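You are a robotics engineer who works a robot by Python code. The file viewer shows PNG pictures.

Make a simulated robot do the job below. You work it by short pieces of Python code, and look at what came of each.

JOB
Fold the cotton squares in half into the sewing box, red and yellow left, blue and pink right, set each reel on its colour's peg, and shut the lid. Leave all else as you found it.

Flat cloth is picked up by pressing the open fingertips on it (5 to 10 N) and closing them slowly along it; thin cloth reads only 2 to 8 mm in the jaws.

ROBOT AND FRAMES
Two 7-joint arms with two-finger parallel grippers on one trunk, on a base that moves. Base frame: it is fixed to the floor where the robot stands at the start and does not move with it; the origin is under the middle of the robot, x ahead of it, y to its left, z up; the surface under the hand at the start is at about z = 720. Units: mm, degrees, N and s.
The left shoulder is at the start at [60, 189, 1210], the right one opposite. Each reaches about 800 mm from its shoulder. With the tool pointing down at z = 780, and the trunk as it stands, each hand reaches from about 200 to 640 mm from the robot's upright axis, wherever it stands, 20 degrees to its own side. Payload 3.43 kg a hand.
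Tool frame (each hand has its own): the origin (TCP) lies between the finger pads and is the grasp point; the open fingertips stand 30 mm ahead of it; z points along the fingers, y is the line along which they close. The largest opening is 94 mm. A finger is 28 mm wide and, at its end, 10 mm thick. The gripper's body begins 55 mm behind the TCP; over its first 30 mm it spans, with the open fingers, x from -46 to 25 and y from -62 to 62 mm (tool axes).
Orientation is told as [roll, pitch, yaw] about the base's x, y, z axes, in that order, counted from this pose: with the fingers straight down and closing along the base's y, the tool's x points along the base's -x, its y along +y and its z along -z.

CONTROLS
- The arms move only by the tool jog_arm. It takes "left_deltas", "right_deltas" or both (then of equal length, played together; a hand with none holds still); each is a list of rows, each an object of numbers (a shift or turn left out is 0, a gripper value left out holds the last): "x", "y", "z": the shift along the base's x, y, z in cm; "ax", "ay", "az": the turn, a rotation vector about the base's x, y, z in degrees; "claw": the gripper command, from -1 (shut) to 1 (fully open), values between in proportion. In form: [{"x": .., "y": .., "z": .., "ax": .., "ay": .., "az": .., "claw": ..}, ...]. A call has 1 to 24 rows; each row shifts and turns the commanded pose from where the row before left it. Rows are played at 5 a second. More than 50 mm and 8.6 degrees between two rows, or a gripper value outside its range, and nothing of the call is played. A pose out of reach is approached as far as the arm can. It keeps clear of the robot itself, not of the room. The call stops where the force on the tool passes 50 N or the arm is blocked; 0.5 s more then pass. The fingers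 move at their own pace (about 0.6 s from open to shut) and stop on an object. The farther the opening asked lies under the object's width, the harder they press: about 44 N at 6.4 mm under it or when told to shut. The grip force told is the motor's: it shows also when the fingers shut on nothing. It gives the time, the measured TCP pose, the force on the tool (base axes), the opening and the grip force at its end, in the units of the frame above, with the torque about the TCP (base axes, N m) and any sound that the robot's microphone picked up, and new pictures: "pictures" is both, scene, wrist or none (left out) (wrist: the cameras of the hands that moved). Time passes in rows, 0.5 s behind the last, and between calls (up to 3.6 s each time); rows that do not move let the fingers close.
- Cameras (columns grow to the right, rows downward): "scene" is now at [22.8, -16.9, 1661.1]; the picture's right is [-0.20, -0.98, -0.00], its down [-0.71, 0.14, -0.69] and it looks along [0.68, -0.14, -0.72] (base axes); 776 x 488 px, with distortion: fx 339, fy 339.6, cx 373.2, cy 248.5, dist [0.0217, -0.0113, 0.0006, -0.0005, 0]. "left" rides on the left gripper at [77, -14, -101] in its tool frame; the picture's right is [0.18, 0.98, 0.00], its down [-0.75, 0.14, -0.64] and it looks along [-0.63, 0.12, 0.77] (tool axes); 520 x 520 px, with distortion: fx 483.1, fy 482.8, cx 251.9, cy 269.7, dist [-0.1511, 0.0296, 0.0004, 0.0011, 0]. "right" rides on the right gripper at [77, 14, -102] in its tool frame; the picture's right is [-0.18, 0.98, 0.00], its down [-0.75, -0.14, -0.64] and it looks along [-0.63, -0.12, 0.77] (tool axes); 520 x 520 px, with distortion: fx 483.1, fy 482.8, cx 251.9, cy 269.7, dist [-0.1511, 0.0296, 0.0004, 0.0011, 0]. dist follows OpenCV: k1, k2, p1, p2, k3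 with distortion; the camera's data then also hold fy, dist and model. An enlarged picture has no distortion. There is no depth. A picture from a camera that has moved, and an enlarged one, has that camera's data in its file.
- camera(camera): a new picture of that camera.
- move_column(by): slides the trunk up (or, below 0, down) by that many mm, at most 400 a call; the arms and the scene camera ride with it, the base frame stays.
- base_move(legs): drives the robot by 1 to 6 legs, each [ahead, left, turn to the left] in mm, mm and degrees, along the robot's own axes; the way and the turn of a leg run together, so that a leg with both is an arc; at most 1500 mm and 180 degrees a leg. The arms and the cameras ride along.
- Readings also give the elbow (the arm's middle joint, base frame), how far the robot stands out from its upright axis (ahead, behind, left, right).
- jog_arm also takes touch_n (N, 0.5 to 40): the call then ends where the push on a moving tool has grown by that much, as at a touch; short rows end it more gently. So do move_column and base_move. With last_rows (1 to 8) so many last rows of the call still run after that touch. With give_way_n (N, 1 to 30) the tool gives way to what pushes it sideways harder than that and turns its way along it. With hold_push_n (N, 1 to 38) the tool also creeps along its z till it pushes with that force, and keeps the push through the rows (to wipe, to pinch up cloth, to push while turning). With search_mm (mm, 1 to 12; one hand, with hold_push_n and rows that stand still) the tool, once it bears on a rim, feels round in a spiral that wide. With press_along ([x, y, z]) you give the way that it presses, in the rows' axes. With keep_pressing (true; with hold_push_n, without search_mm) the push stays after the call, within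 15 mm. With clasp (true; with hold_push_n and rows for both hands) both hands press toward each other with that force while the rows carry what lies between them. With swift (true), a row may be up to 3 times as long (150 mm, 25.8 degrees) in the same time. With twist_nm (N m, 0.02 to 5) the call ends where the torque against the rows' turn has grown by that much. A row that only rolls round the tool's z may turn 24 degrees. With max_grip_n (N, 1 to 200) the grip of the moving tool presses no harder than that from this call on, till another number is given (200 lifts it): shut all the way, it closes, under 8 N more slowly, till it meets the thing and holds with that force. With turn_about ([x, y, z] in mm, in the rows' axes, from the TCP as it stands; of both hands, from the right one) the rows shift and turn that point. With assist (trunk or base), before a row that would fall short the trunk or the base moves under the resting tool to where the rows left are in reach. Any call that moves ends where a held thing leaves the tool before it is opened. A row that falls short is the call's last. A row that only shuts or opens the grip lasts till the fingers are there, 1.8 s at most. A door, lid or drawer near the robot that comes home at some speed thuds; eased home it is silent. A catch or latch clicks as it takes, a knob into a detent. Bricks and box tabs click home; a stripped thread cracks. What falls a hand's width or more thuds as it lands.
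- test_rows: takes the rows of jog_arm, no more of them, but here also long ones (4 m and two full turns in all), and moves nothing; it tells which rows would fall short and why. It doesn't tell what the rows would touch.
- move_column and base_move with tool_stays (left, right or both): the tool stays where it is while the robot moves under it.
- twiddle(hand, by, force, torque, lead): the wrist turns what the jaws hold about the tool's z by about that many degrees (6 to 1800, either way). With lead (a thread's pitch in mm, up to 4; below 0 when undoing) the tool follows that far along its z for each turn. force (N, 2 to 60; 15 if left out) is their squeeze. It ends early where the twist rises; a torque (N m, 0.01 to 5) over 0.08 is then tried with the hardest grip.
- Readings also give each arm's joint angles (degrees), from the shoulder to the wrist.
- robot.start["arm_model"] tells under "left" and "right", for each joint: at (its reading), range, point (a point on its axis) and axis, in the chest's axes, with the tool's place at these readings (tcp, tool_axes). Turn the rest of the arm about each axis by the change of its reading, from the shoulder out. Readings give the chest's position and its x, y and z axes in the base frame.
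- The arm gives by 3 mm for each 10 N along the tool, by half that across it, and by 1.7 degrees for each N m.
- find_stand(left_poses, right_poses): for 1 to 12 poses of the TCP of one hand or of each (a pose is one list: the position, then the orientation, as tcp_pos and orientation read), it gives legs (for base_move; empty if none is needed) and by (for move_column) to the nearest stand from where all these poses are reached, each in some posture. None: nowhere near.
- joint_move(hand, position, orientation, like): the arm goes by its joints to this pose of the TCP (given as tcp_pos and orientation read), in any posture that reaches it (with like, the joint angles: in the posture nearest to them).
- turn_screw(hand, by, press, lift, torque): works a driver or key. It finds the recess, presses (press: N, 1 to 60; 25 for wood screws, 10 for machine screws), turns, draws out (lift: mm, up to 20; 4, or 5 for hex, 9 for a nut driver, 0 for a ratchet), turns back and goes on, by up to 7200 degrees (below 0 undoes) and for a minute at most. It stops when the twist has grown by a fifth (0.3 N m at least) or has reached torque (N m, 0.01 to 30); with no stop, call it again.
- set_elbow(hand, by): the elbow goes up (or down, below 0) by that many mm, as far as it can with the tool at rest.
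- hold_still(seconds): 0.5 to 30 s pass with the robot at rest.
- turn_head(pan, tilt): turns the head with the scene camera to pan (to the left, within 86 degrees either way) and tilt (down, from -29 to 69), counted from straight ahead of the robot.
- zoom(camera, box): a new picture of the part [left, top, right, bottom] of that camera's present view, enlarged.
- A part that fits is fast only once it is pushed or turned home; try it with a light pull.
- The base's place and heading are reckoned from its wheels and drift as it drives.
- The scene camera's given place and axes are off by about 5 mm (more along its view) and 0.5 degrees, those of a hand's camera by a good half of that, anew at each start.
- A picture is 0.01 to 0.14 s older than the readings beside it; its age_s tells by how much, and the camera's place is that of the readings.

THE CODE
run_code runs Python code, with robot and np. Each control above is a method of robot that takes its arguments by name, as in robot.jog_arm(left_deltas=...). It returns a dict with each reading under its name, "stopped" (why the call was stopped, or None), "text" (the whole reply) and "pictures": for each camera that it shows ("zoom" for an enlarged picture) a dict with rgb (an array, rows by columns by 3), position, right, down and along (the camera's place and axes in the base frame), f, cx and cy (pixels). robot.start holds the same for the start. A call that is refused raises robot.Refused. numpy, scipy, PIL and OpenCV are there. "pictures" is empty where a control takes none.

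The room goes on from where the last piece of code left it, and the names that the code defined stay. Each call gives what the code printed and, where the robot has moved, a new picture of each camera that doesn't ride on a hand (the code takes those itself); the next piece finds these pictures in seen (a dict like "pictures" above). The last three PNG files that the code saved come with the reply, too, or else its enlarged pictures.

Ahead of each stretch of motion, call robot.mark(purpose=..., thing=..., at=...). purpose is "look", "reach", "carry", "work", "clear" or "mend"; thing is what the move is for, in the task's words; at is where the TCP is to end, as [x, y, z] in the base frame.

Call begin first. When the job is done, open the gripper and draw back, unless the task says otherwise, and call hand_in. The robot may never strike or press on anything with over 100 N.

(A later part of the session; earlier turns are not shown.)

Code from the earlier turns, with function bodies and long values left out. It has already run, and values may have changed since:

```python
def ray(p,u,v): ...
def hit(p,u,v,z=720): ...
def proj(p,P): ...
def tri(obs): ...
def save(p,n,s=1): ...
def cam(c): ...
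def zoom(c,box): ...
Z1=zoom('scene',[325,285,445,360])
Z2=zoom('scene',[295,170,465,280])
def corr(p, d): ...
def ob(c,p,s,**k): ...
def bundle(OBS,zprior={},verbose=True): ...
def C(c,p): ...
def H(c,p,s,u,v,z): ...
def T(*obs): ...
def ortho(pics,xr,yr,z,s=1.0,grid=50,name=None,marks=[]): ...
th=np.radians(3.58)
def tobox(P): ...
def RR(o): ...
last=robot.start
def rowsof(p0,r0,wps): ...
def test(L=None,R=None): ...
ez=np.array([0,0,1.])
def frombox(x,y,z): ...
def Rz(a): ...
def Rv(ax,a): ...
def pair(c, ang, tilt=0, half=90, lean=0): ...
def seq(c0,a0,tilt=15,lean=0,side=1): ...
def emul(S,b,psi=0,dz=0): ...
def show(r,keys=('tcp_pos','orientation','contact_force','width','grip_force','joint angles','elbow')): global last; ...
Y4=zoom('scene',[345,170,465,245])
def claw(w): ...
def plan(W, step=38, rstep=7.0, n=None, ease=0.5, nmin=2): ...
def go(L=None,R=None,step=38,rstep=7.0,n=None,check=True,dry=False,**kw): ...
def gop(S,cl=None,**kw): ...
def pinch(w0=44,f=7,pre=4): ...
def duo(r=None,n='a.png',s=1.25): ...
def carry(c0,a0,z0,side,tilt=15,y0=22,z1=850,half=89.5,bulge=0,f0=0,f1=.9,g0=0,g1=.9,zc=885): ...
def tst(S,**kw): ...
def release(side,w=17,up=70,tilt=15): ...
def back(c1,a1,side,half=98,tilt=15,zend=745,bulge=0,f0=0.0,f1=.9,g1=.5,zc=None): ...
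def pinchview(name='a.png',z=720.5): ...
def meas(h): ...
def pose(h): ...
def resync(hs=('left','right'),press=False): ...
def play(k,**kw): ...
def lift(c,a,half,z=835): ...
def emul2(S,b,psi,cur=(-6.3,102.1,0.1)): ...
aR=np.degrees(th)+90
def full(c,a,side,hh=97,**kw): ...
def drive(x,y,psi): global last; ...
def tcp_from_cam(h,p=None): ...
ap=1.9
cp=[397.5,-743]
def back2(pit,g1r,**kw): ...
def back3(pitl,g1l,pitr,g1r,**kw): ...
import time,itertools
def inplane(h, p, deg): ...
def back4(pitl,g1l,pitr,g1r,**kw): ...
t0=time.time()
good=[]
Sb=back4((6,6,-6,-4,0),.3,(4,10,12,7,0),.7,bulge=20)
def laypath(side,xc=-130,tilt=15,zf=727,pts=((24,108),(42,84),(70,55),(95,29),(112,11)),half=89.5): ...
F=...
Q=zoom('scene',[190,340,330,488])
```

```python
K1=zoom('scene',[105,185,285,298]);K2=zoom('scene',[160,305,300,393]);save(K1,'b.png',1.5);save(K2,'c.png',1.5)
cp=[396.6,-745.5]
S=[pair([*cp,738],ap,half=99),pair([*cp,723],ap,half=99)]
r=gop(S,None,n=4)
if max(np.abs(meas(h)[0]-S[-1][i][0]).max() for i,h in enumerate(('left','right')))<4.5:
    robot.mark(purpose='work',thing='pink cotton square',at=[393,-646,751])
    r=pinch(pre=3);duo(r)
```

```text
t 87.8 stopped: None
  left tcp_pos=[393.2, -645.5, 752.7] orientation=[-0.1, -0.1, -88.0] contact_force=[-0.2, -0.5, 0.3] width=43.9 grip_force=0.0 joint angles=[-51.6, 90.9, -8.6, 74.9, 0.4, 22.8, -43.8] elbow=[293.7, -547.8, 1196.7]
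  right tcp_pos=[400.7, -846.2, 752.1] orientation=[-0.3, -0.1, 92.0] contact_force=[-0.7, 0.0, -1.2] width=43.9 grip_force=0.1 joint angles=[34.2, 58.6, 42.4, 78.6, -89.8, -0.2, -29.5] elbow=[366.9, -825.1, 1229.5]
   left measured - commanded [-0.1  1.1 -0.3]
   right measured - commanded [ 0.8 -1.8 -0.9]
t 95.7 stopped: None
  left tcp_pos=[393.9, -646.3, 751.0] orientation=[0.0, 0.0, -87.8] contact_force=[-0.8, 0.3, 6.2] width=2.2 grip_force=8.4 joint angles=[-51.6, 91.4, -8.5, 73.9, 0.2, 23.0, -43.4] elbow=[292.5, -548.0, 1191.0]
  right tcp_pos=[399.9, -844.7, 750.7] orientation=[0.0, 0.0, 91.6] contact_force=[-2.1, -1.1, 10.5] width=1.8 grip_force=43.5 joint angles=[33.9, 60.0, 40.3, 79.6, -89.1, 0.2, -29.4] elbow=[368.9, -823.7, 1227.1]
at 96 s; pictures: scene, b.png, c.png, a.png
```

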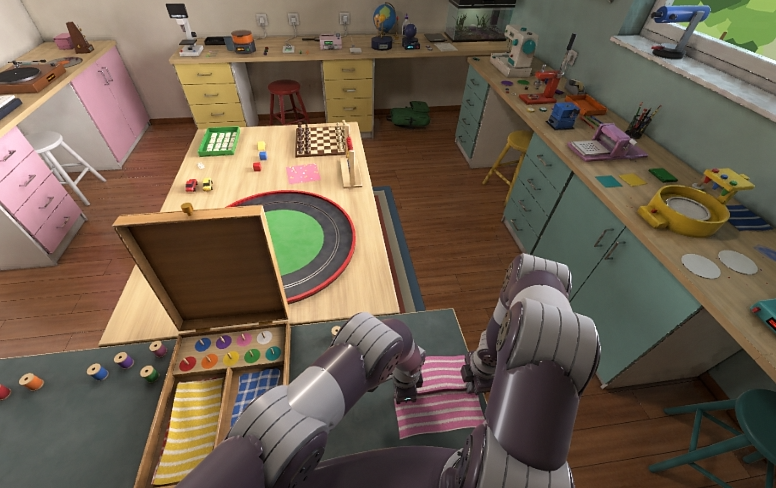

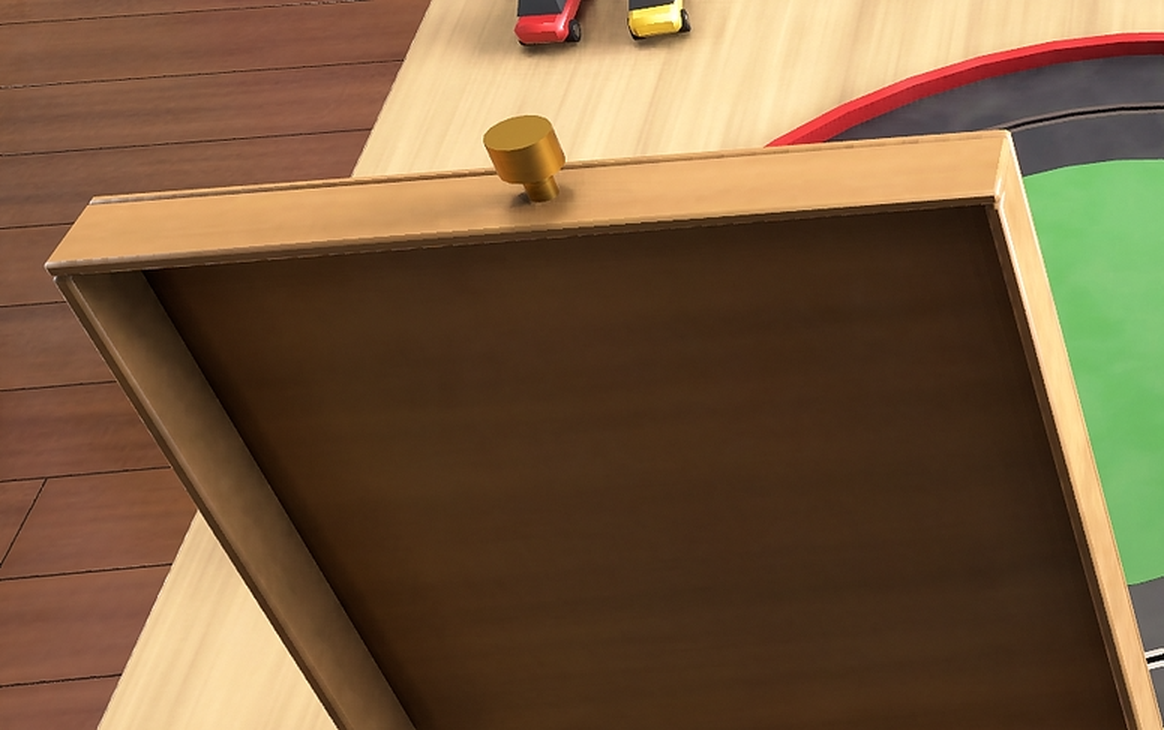

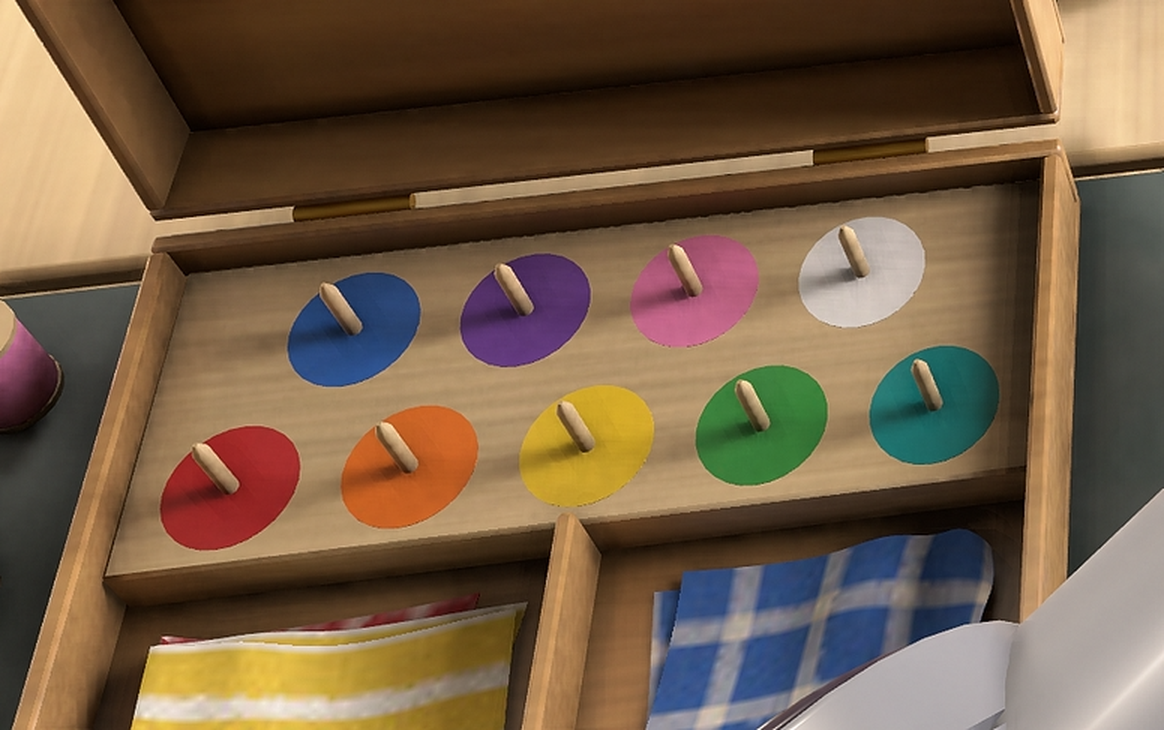

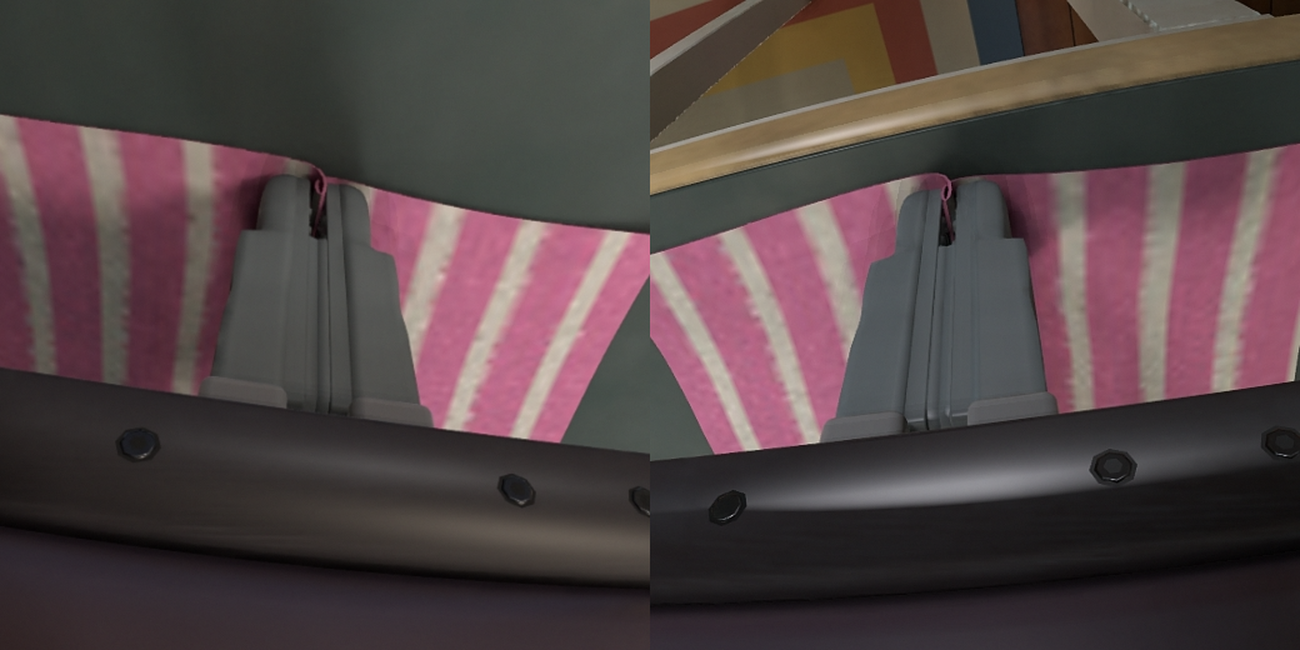

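```python
cp=[396.9,-745.5];hp=98.7
robot.mark(purpose='work',thing='pink cotton square',at=[394,-647,890])
r=gop(lift(cp,1.8,hp,z=862),-1,step=24)
LP=((15,118),(10,106),(30,85),(61,59),(93,32),(115,12))
found=None
for t0_,t1_,kw in [(15,15,dict(bulge=15,g0=.5,g1=.97)),(15,10,dict(bulge=15,g0=.5,g1=.97)),(15,10,dict(bulge=15,g0=.3,g1=.97)),(15,10,dict(bulge=15,g0=.7,g1=.97)),(15,6,dict(bulge=15,g0=.5,g1=.97)),(15,6,dict(bulge=15,g0=.3,g1=.97)),(15,6,dict(bulge=0,g0=.3,g1=.97)),(15,6,dict(bulge=10,g0=0,g1=.7))]:
    S=carry(cp,1.8,872,-1,tilt=t0_,half=hp,z1=862,zc=888,y0=20,**kw);print(t0_,t1_,kw,end=' ')
    if tst(S,step=34):
        t=test(*emul(S+laypath(-1,xc=-125,zf=731,pts=LP,half=hp,tilt=(t0_,t1_))+[pair(frombox(-125,-115-70*np.sin(np.radians(t1_)),812),aR,-t1_,half=hp)],(0,0)));print(t[:200])
        if 'every row' in t: found=(S,t0_,t1_);break
duo()
```

```text
t 99.2 stopped: None
  left tcp_pos=[392.5, -646.5, 892.9] orientation=[0.0, -0.1, -88.2] contact_force=[0.4, 0.0, -0.2] width=2.2 grip_force=8.8 joint angles=[-51.7, 58.7, 8.7, 83.5, 0.1, 28.8, -43.7] elbow=[275.3, -527.1, 1319.2]
  right tcp_pos=[399.9, -845.8, 894.0] orientation=[0.0, 0.0, 92.1] contact_force=[-0.6, 0.3, 0.0] width=1.8 grip_force=43.5 joint angles=[34.0, 25.4, 49.9, 92.6, -0.8, 11.9, -118.2] elbow=[318.1, -802.6, 1358.6]
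   left measured - commanded [-1.3  0.3  0.9]
   right measured - commanded [-0.1 -1.6  2. ]
15 15 {'bulge': 15, 'g0': 0.5, 'g1': 0.97} ok 22
every row is in reach
at 100 s; pictures: scene, a.png
```

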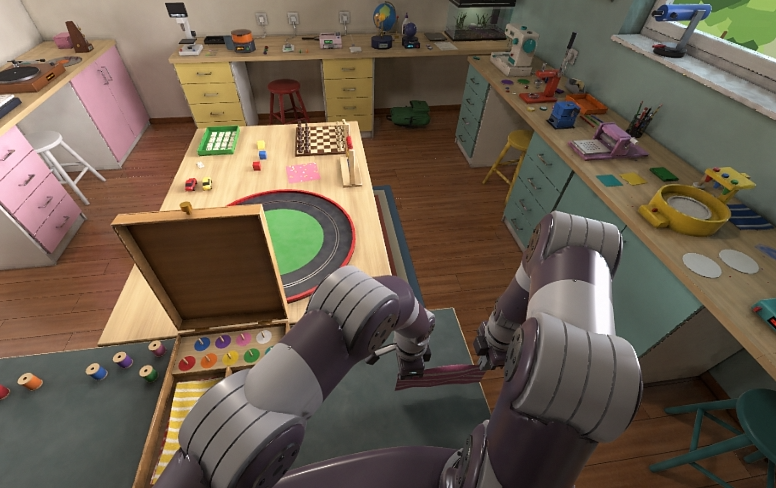

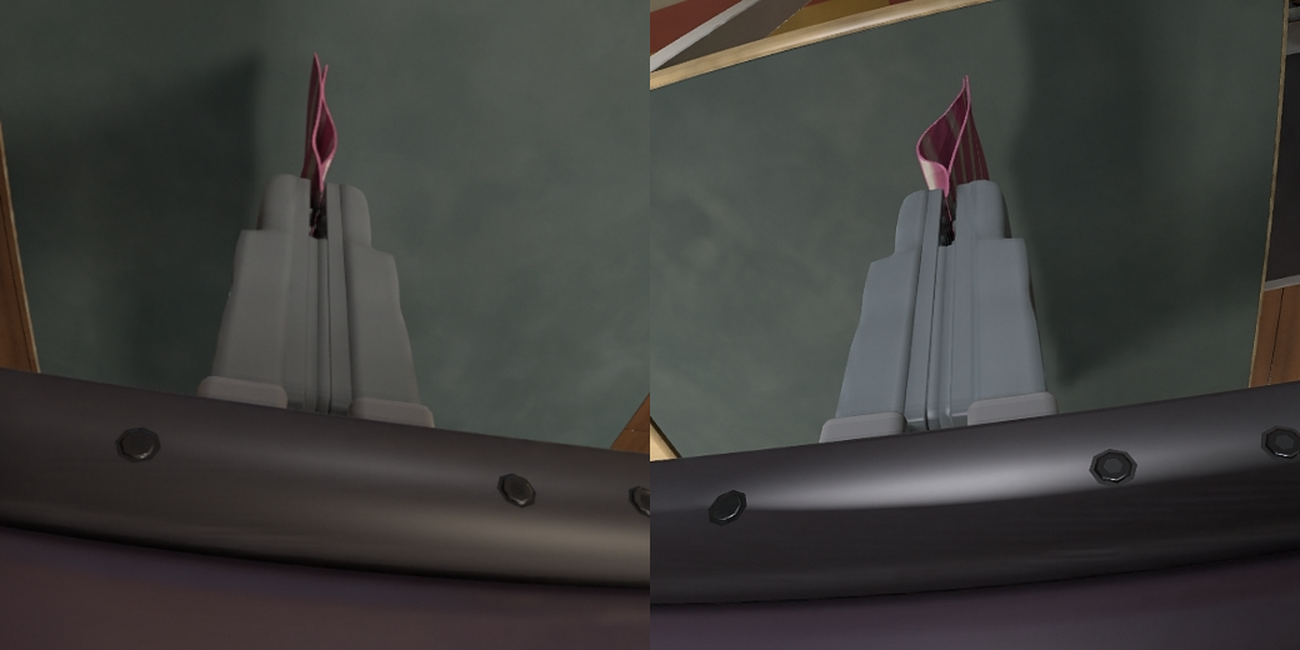

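```python
S=found[0]
robot.mark(purpose='carry',thing='pink cotton square',at=[float(v) for v in S[-1][1][0]])
r=gop(S,-1,step=34);duo()
Q=zoom('scene',[170,330,370,488]);save(Q,'b.png',1.5)
```

```text
t 106.2 stopped: None
  left tcp_pos=[267.7, -226.9, 890.5] orientation=[14.9, -0.3, 3.1] contact_force=[0.0, 0.2, -0.6] width=2.1 grip_force=8.3 joint angles=[4.5, 39.0, 28.6, 131.0, 36.1, -25.6, -42.0] elbow=[321.0, -269.5, 1358.9]
  right tcp_pos=[468.3, -214.4, 891.7] orientation=[-15.1, 0.1, -176.4] contact_force=[-0.8, 0.3, 0.5] width=1.8 grip_force=44.1 joint angles=[-43.3, 75.5, 13.8, 34.5, 14.2, 45.8, -142.3] elbow=[311.3, -456.7, 1212.8]
   left measured - commanded [-2.3  0.2 -0.5]
   right measured - commanded [1.3 0.3 0.7]
at 107 s; pictures: scene, a.png, b.png
```

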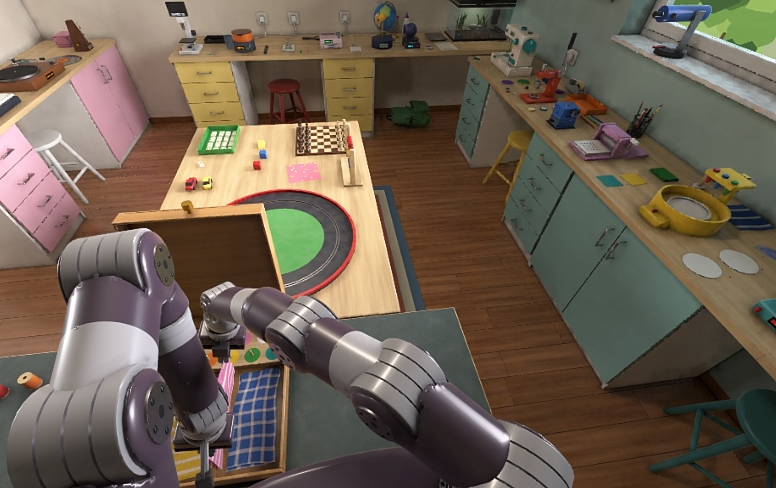

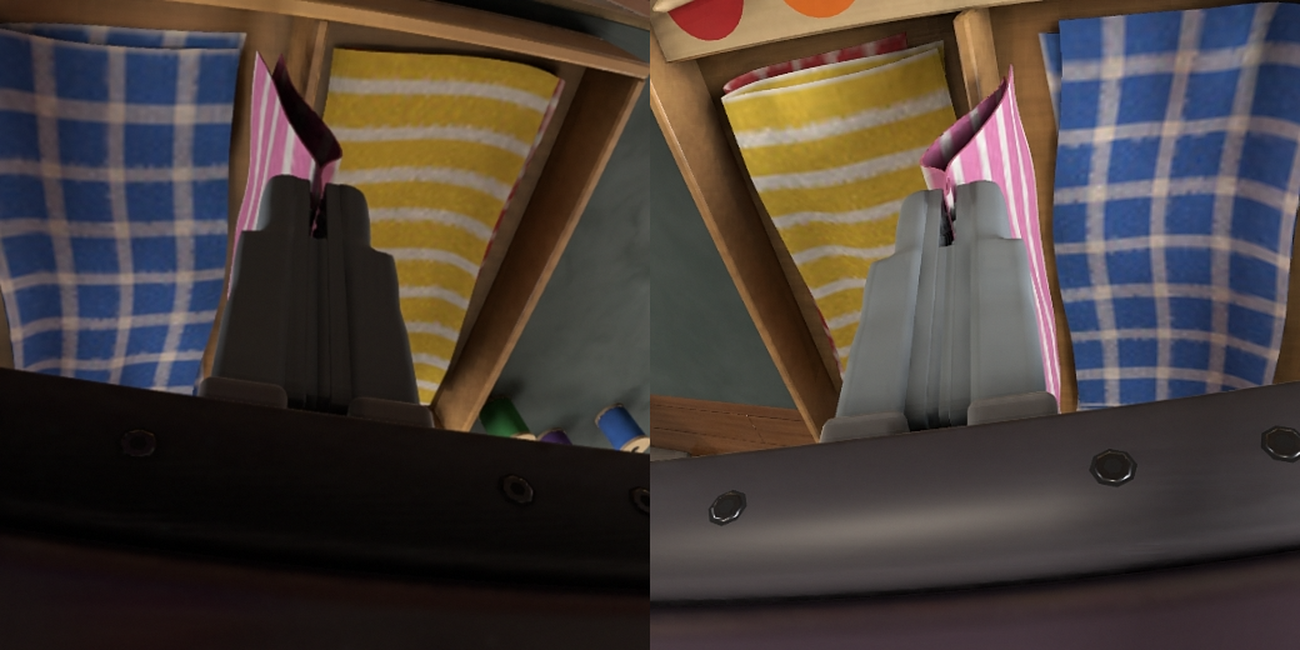

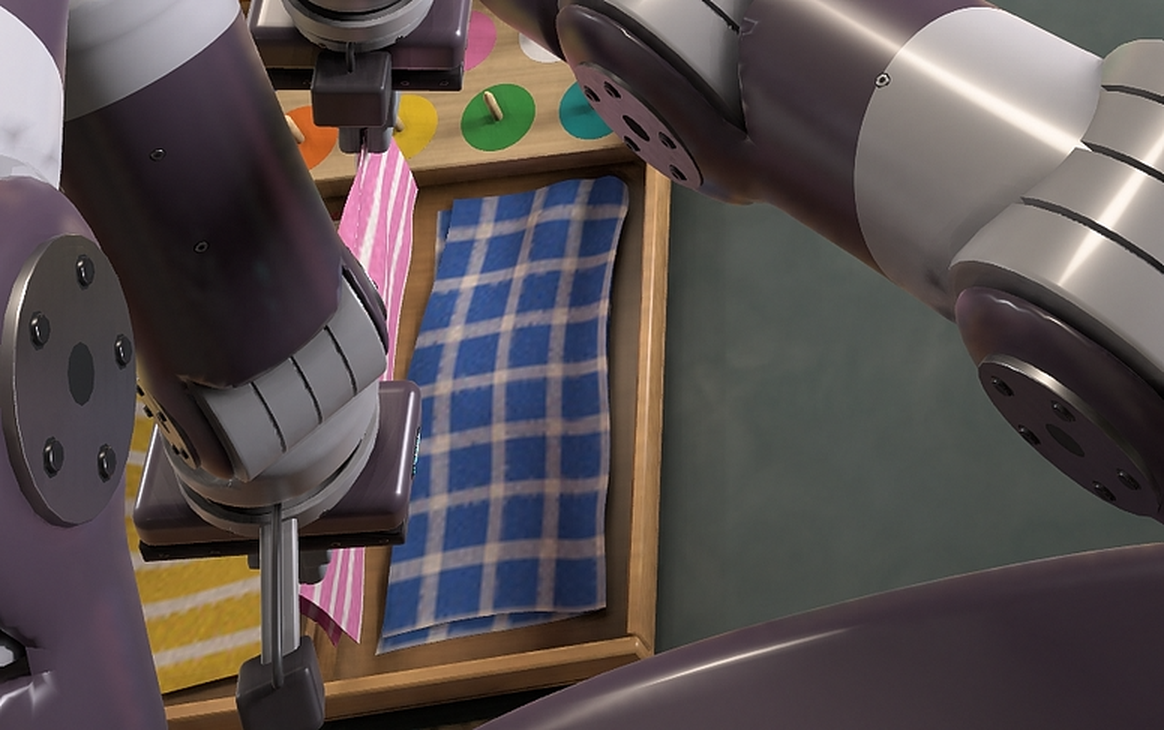

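```python
LP=((18,109),(36,86),(64,60),(94,33),(116,13));done=False
for t1_ in (15,12,9,6):
    S=laypath(-1,xc=-124,zf=731,pts=LP,half=hp,tilt=(15,t1_));print(t1_,end=' ')
    if tst(S,step=14):
        t=test(*emul(S+[pair(frombox(-124,-116-70*np.sin(np.radians(t1_)),812),aR,-t1_,half=hp)],(0,0)));print(t[:200])
        if 'every row' in t:
            robot.mark(purpose='work',thing='pink cotton square',at=[float(v) for v in S[-1][1][0]])
            r=gop(S,-1,step=14);duo();break
```

```text
15 ok 13
every row is in reach
t 110.2 stopped: stopped in row 13 (left hand): the arm was blocked (forearm on the other arm); the commanded pose is now the measured one
  left tcp_pos=[278.7, -309.6, 783.6] orientation=[15.0, 0.0, 3.7] contact_force=[0.2, 0.5, 0.2] width=2.1 grip_force=8.3 joint angles=[-17.8, 58.4, 34.8, 109.9, 38.2, -24.0, -20.8] elbow=[353.9, -376.5, 1248.4]
  right tcp_pos=[474.4, -303.1, 781.9] orientation=[-14.9, -0.2, -176.9] contact_force=[-0.2, 0.1, -0.8] width=1.8 grip_force=43.8 joint angles=[-36.0, 77.5, 25.7, 37.6, 22.4, 31.4, -158.5] elbow=[330.2, -493.9, 1170.0]
at 110 s; hardest press of base, trunk or arm so far: 66 N; pictures: scene, a.png
```

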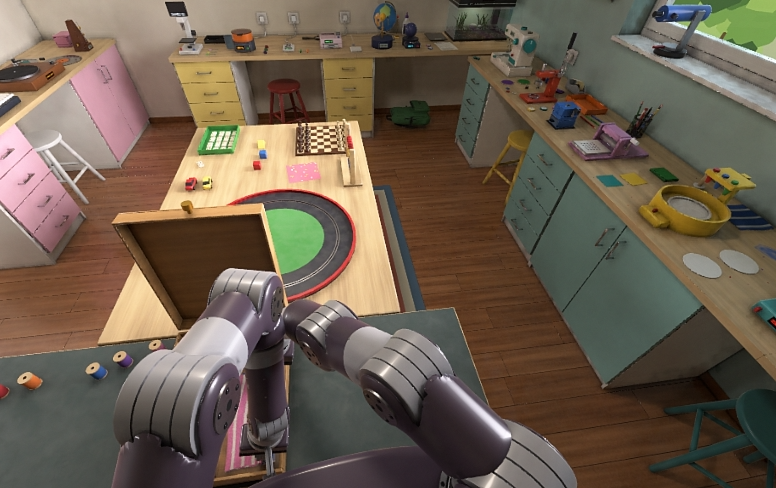

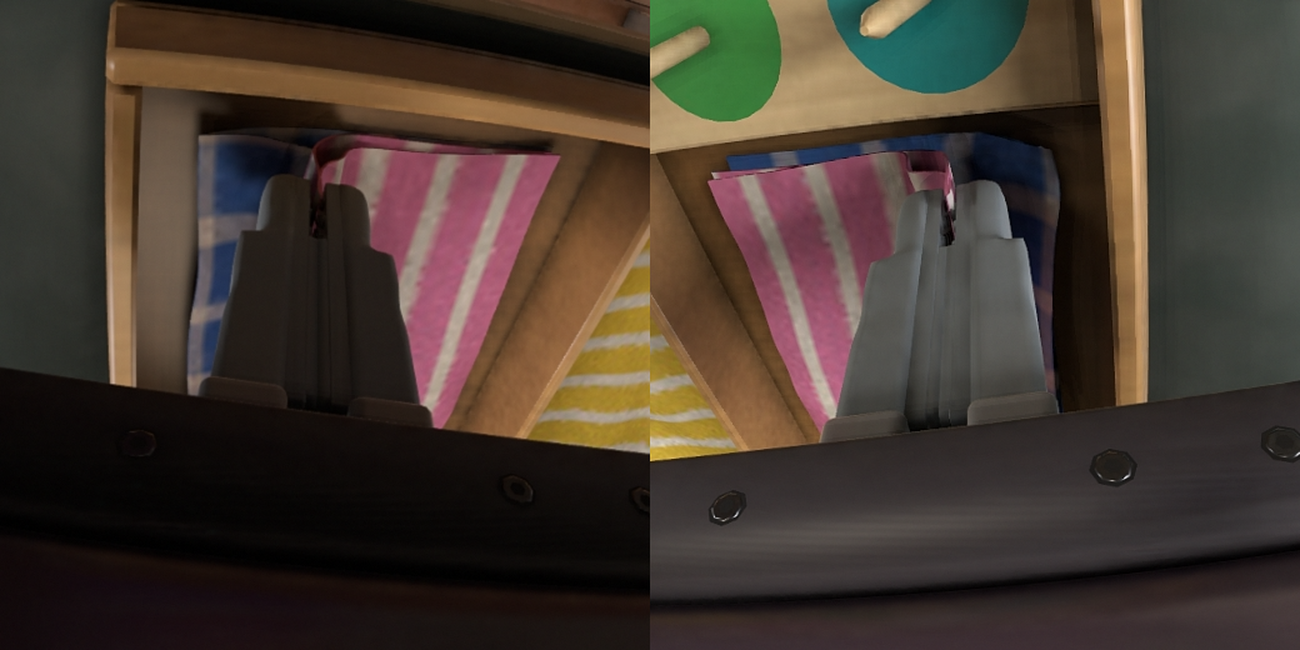

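```python
resync()
for h in ('left','right'): print(h,tobox(meas(h)[0]+meas(h)[1].apply([0,0,-30])))
Lw=[pair(frombox(-124,-y,z),aR,-t,half=hp)[0] for y,z,t in ((105,753,9),(110,748,5),(116,744,3))]
Rw=[pair(frombox(-124,-y,z),aR,-t,half=hp)[1] for y,z,t in ((109,751,15),(112,748,15),(116,744,15))]
robot.mark(purpose='mend',thing='pink cotton square',at=[float(v) for v in Lw[-1][0]])
r=go(Lw,Rw,n=6);duo()
```

```text
left [-221.7 -102.9  754.6]
right [ -26.  -108.7  752.9]
t 112.6 stopped: None
  left tcp_pos=[278.2, -316.4, 773.2] orientation=[2.9, 0.3, 3.4] contact_force=[-0.1, 0.9, 0.0] width=2.1 grip_force=9.0 joint angles=[-8.0, 54.9, 42.3, 105.4, 7.7, -22.5, -2.6] elbow=[349.2, -328.9, 1241.4]
  right tcp_pos=[476.0, -308.8, 770.7] orientation=[-15.3, 0.3, -176.3] contact_force=[-0.1, 0.1, 0.3] width=1.8 grip_force=44.4 joint angles=[-35.5, 78.2, 26.8, 37.1, 23.8, 30.0, -161.0] elbow=[329.6, -495.4, 1164.2]
   left measured - commanded [ 0.1  0.1 -0.8]
   right measured - commanded [ 0.5  1.6 -2.3]
at 113 s; hardest press of base, trunk or arm so far: 66 N; pictures: scene, a.png
```

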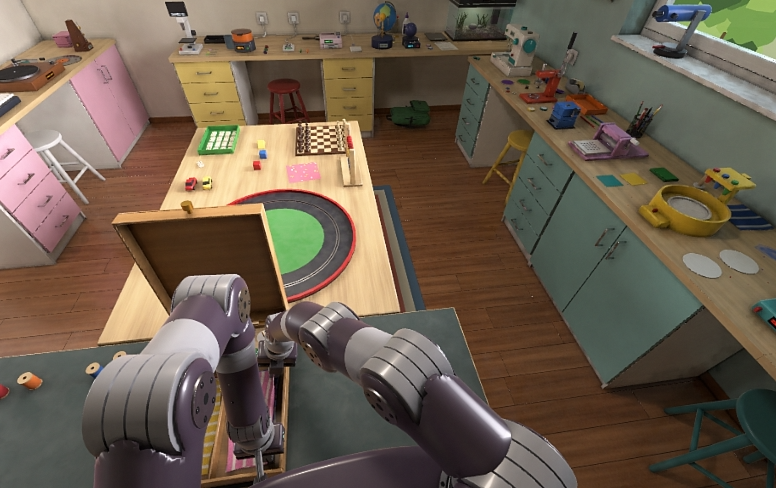

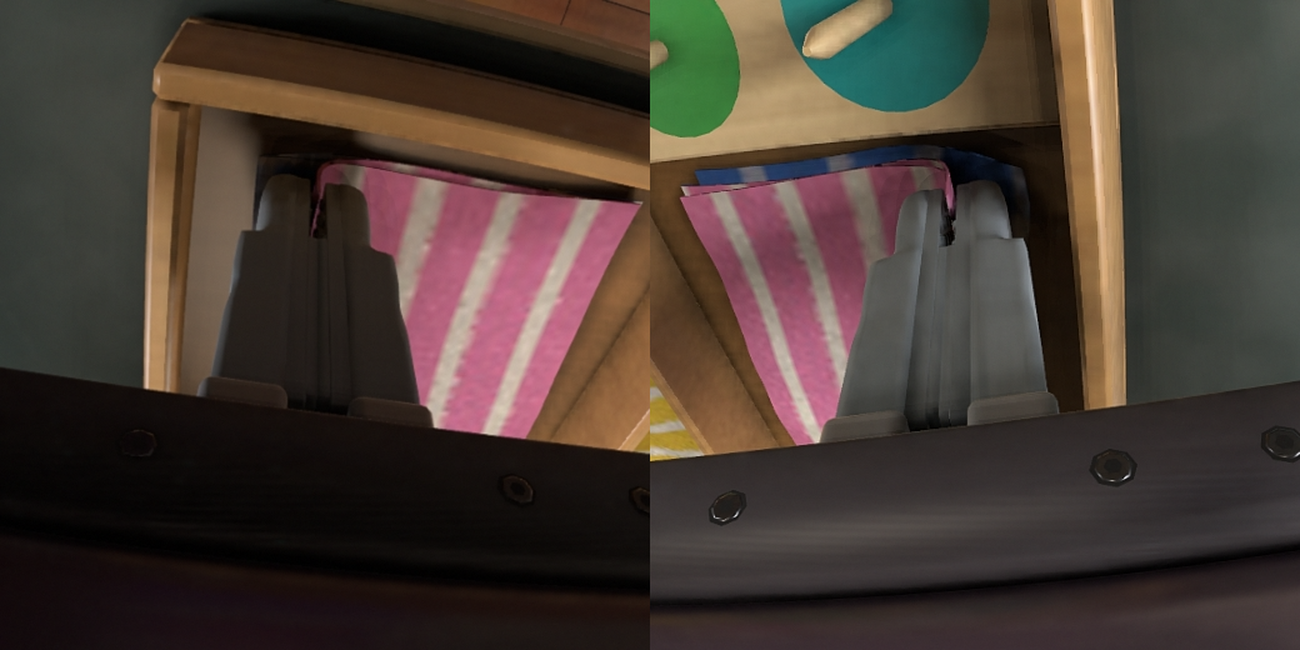

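```python
robot.mark(purpose='clear',thing='pink cotton square',at=[476,-327,840])
r=release(-1);duo()
```

```text
t 115.5 stopped: None
  left tcp_pos=[277.0, -320.7, 846.2] orientation=[3.0, -0.3, 3.6] contact_force=[0.4, -0.2, 0.3] width=17.6 grip_force=0.1 joint angles=[-9.6, 40.2, 40.6, 118.2, 9.5, -19.2, -2.9] elbow=[331.4, -334.3, 1322.5]
  right tcp_pos=[476.5, -327.9, 838.7] orientation=[-15.2, 0.1, -176.4] contact_force=[0.5, 0.6, 0.2] width=16.9 grip_force=0.1 joint angles=[-33.8, 60.6, 34.3, 48.3, 24.7, 29.6, -163.6] elbow=[336.5, -504.7, 1236.4]
   left measured - commanded [-1.3 -0.5  2.3]
   right measured - commanded [-0.1  0.6 -1.9]
at 116 s; hardest press of base, trunk or arm so far: 66 N; pictures: scene, a.png
```

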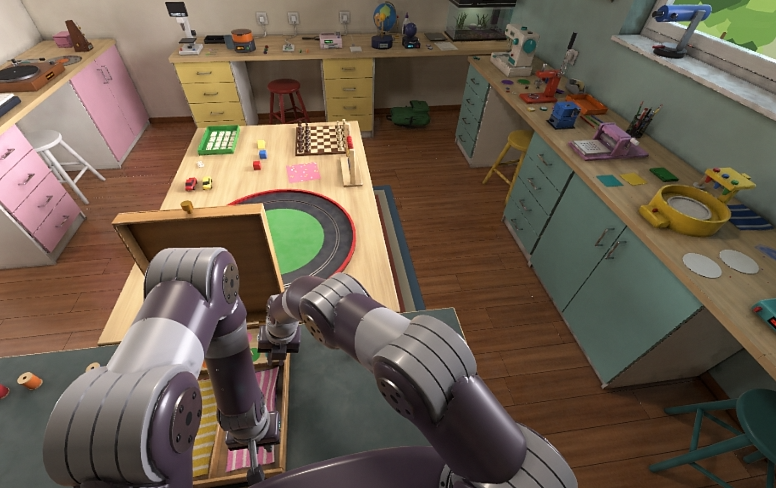

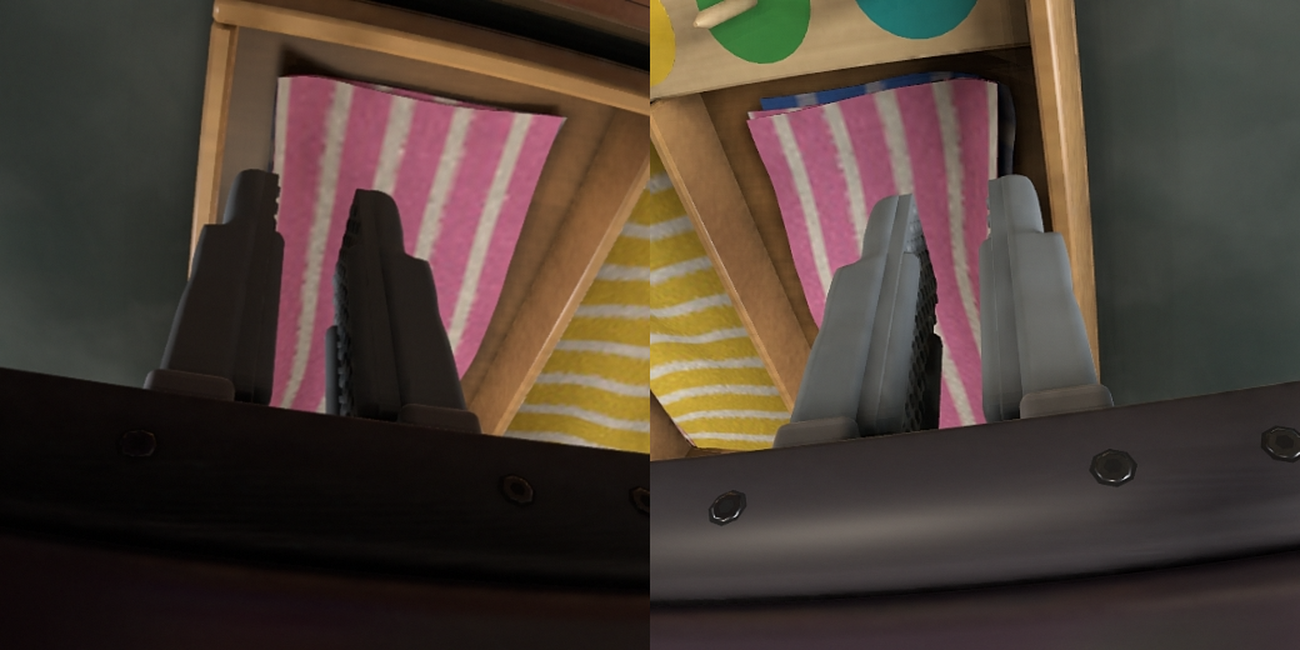

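```python
def shifted(p,d):
    q=dict(p);q['position']=np.array(p['position'])+np.array(d,float);return q
dB=(1.5,-4.5,0)
Z2s,Y4s,Z1s=shifted(Z2,dB),shifted(Y4,dB),shifted(Z1,dB)
for n,obs in dict(knobtop=[(Z2s,569,109),(Y4s,705,105),(K1,518,133)],knobbase=[(Z2s,568,172),(Y4s,698,196),(K1,543,196)],rimL=[(Z2s,152,272),(Y4s,126,333),(K1,45,266)],topL=[(Z2s,136,211),(Y4s,88,247),(K1,92,198)],rimR=[(Z2s,984,143),(K1,996,200)],topR=[(Z2s,945,87),(K1,1008,131)],hingeL1=[(Z1s,203,268),(K2,294,214)],hingeL2=[(Z1s,325,241),(K2,413,201)],hingeR1=[(Z1s,736,149),(K2,814,157)],hingeR2=[(Z1s,851,125),(K2,927,145)],lidBL=[(Z1s,53,289),(K2,152,217)],tred=[(Z1s,248,504),(K2,196,445)],dred=[(Z1s,251,555),(K2,230,487)]).items():
    P,e=T(*[('scene',p,1.5,u,v) for p,u,v in obs]);print(n,P,tobox(P),e)
```

```text
knobtop [ 674.4 -176.7 1177.1] [ 181.5   -2.7 1177.1] [0.4, 1.5, 1.9]
knobbase [ 671.1 -176.3 1151.5] [ 178.3   -2.1 1151.5] [0.4, 1.6, 2.0]
rimL [ 642.3  -22.4 1153.3] [ 159.2  153.3 1153.3] [1.2, 1.8, 3.0]
topL [ 681.6  -19.4 1150. ] [ 198.6  153.8 1150. ] [1.3, 1.5, 2.8]
rimR [ 662.1 -333.1 1149.3] [ 159.5 -158.1 1149.3] [0.8, 0.8]
topR [ 701.6 -331.3 1147.8] [ 199.  -158.7 1147.8] [1.3, 1.3]
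hingeL1 [608.5 -68.3 769.5] [122.5 109.6 769.5] [1.1, 1.1]
hingeL2 [ 611.6 -108.1  768.2] [123.2  69.6 768.2] [1.0, 1.0]
hingeR1 [ 620.5 -246.5  767.2] [123.5 -69.  767.2] [0.4, 0.4]
hingeR2 [ 622.7 -286.2  767. ] [ 123.1 -108.8  767. ] [0.4, 0.4]
lidBL [608.6 -20.8 772.5] [125.6 157.  772.5] [1.6, 1.6]
tred [514.3 -68.9 785.8] [ 28.5 114.9 785.8] [1.0, 1.0]
dred [513.9 -68.5 756. ] [ 28.2 115.3 756. ] [1.0, 1.0]
at 116 s; hardest press of base, trunk or arm so far: 66 N; pictures: none, as the robot has not moved
```

```python
thd=np.degrees(th)
def ori(yaw,alpha,flip=False): return Rz(yaw)*Rv([0,1,0],-alpha)*(Rz(180) if flip else Rz(0))
HX,HZ,KR,KA0,KA1=122,767,405,81.8,177.2
def knob(a): return frombox(HX+KR*np.cos(np.radians(a)),-1,HZ+KR*np.sin(np.radians(a)))
def lidarc(a0,a1,flip,n=8,depth=19):
    out=[]
    for t in np.linspace(0,1,n):
        rr=ori(thd,a0+(a1-a0)*t,flip);out.append((knob(KA0+(KA1-KA0)*t)-depth*rr.apply([0,0,-1]),rr))
    return out
cur=(27.5,-516.8,7.1)
def em(W,b,psi):
    Ri=Rz(cur[2]-psi)
    return [(Ri.apply(p-np.array([b[0],b[1],0]))+np.array([cur[0],cur[1],0]),Ri*r_) for p,r_ in W]
def rel(x,y,z): return Rz(cur[2]).apply([x,y,z])+np.array([cur[0],cur[1],0])
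for xb,yb in ((-479,100),(-479,160),(-510,120),(-540,120)):
  b=frombox(xb,yb,0)[:2]
  for flip,a1 in ((True,0),(False,0),(False,-20)):
    mid=[(rel(400,-200,950),ori(cur[2]+(170 if flip else 90),0)),(rel(450,-200,1100),ori(cur[2],20,flip)*Rz(-10*flip))]
    Rw=mid+em(lidarc(42,a1,flip),b,thd);Lw=[(rel(330,330,950),ori(cur[2],0))]*len(Rw)
    print(xb,yb,b,flip,a1,test(Lw,Rw)[:230])
```

```text
-479 100 [   8.7 -115.4] True 0 right hand would fall short: row 9, 10 (row 9: the arm would meet the robot's body; short by 39.0 mm and 2.0 degrees; the last pose is in reach with the trunk moved by 50.0 mm; with assist the robot looks for a place from which th
-479 100 [   8.7 -115.4] False 0 left hand would fall short: row 1 (row 1: the arm can't take that pose from this posture; short by 30.0 mm and 0.0 degrees; another posture of the arm reaches the last pose; with assist the robot looks for a place from which the r
-479 100 [   8.7 -115.4] False -20 left hand would fall short: row 1 (row 1: the arm can't take that pose from this posture; short by 30.0 mm and 0.0 degrees; another posture of the arm reaches the last pose; with assist the robot looks for a place from which the r
-479 160 [  4.9 -55.5] True 0 right hand would fall short: row 9, 10 (row 9: the arm would meet the robot's body; short by 36.0 mm and 2.0 degrees; the last pose is in reach with the trunk moved by 50.0 mm; with assist the robot looks for a place from which th
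-479 160 [  4.9 -55.5] False 0 left hand would fall short: row 1 (row 1: the arm can't take that pose from this posture; short by 30.0 mm and 0.0 degrees; another posture of the arm reaches the last pose; with assist the robot looks for a place from which the r
-479 160 [  4.9 -55.5] False -20 left hand would fall short: row 1 (row 1: the arm can't take that pose from this posture; short by 30.0 mm and 0.0 degrees; another posture of the arm reaches the last pose; with assist the robot looks for a place from which the r
-510 120 [-23.5 -97.4] True 0 right hand would fall short: row 10 (row 10: joint 3 at its end (1 is at the shoulder); short by 68.0 mm and 4.0 degrees; another posture of the arm reaches the last pose; with assist the robot looks for a place from which the row
-510 120 [-23.5 -97.4] False 0 left hand would fall short: row 1 (row 1: the arm can't take that pose from this posture; short by 30.0 mm and 0.0 degrees; another posture of the arm reaches the last pose; with assist the robot looks for a place from which the r
-510 120 [-23.5 -97.4] False -20 left hand would fall short: row 1 (row 1: the arm can't take that pose from this posture; short by 30.0 mm and 0.0 degrees; another posture of the arm reaches the last pose; with assist the robot looks for a place from which the r
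-540 120 [-53.4 -99.3] True 0 every row is in reach
-540 120 [-53.4 -99.3] False 0 left hand would fall short: row 1 (row 1: the arm can't take that pose from this posture; short by 30.0 mm and 0.0 degrees; another posture of the arm reaches the last pose; with assist the robot looks for a place from which the r
-540 120 [-53.4 -99.3] False -20 left hand would fall short: row 1 (row 1: the arm can't take that pose from this posture; short by 30.0 mm and 0.0 degrees; another posture of the arm reaches the last pose; with assist the robot looks for a place from which the r
at 116 s; hardest press of base, trunk or arm so far: 66 N; pictures: scene
```

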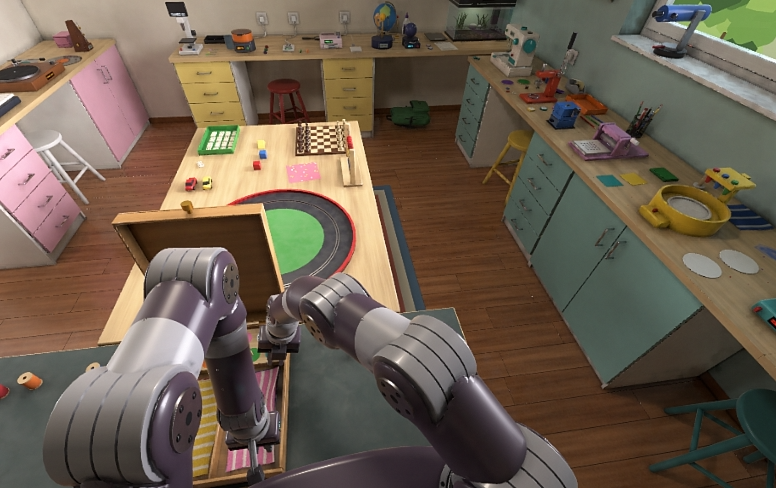

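```python
AL=25
def gpose(xy,yaw,dz=0,back=0,al=None):
    rr=ori(yaw,al or AL);tz=rr.apply([0,0,-1])
    p=np.array([xy[0],xy[1],752+dz])-tz*(17.7+back)
    return p,rr
white=np.array([581.6,-477.7]);yellow=np.array([526.3,-546.9])
g=gpose(white,-10,back=55)
Lw=[((285,-318,862),ori(3,3),None),((330,-325,875),ori(0,9),claw(28)),((450,-400,865),ori(-6,19),claw(46)),(*g,claw(46))]
Rw=[((470,-440,880),Rv([1,0,0],8)*ori(176,0),None),((455,-580,925),Rv([1,0,0],2)*ori(165,0),None),((430,-730,955),ori(152,0),claw(30)),((410,-830,965),ori(142,0),claw(44))]
robot.mark(purpose='reach',thing='white reel',at=[float(v) for v in gpose(white,-10)[0]])
r=go(Lw,Rw,step=40,pictures='none')
W1=cam('left');save(W1,'a.png',2)
Q=zoom('scene',[150,300,400,488]);save(Q,'b.png',1.5)
```

```text
t 119.8 stopped: None
  left tcp_pos=[550.5, -470.5, 817.7] orientation=[0.1, -25.1, -10.0] contact_force=[-0.2, 1.0, -0.3] width=45.7 grip_force=0.1 joint angles=[-25.5, 65.3, 18.8, 78.8, 25.0, -8.8, -17.0] elbow=[352.2, -415.9, 1254.4]
  right tcp_pos=[410.3, -828.3, 965.8] orientation=[-0.1, 0.1, 142.2] contact_force=[0.5, -0.5, 0.4] width=43.7 grip_force=0.1 joint angles=[30.6, 11.8, 48.9, 97.0, 0.2, 22.1, -166.0] elbow=[285.4, -772.0, 1410.2]
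   left measured - commanded [-0.8  1.9 -0.2]
   right measured - commanded [0.3 1.7 0.8]
at 120 s; hardest press of base, trunk or arm so far: 66 N; pictures: scene, a.png, b.png
```

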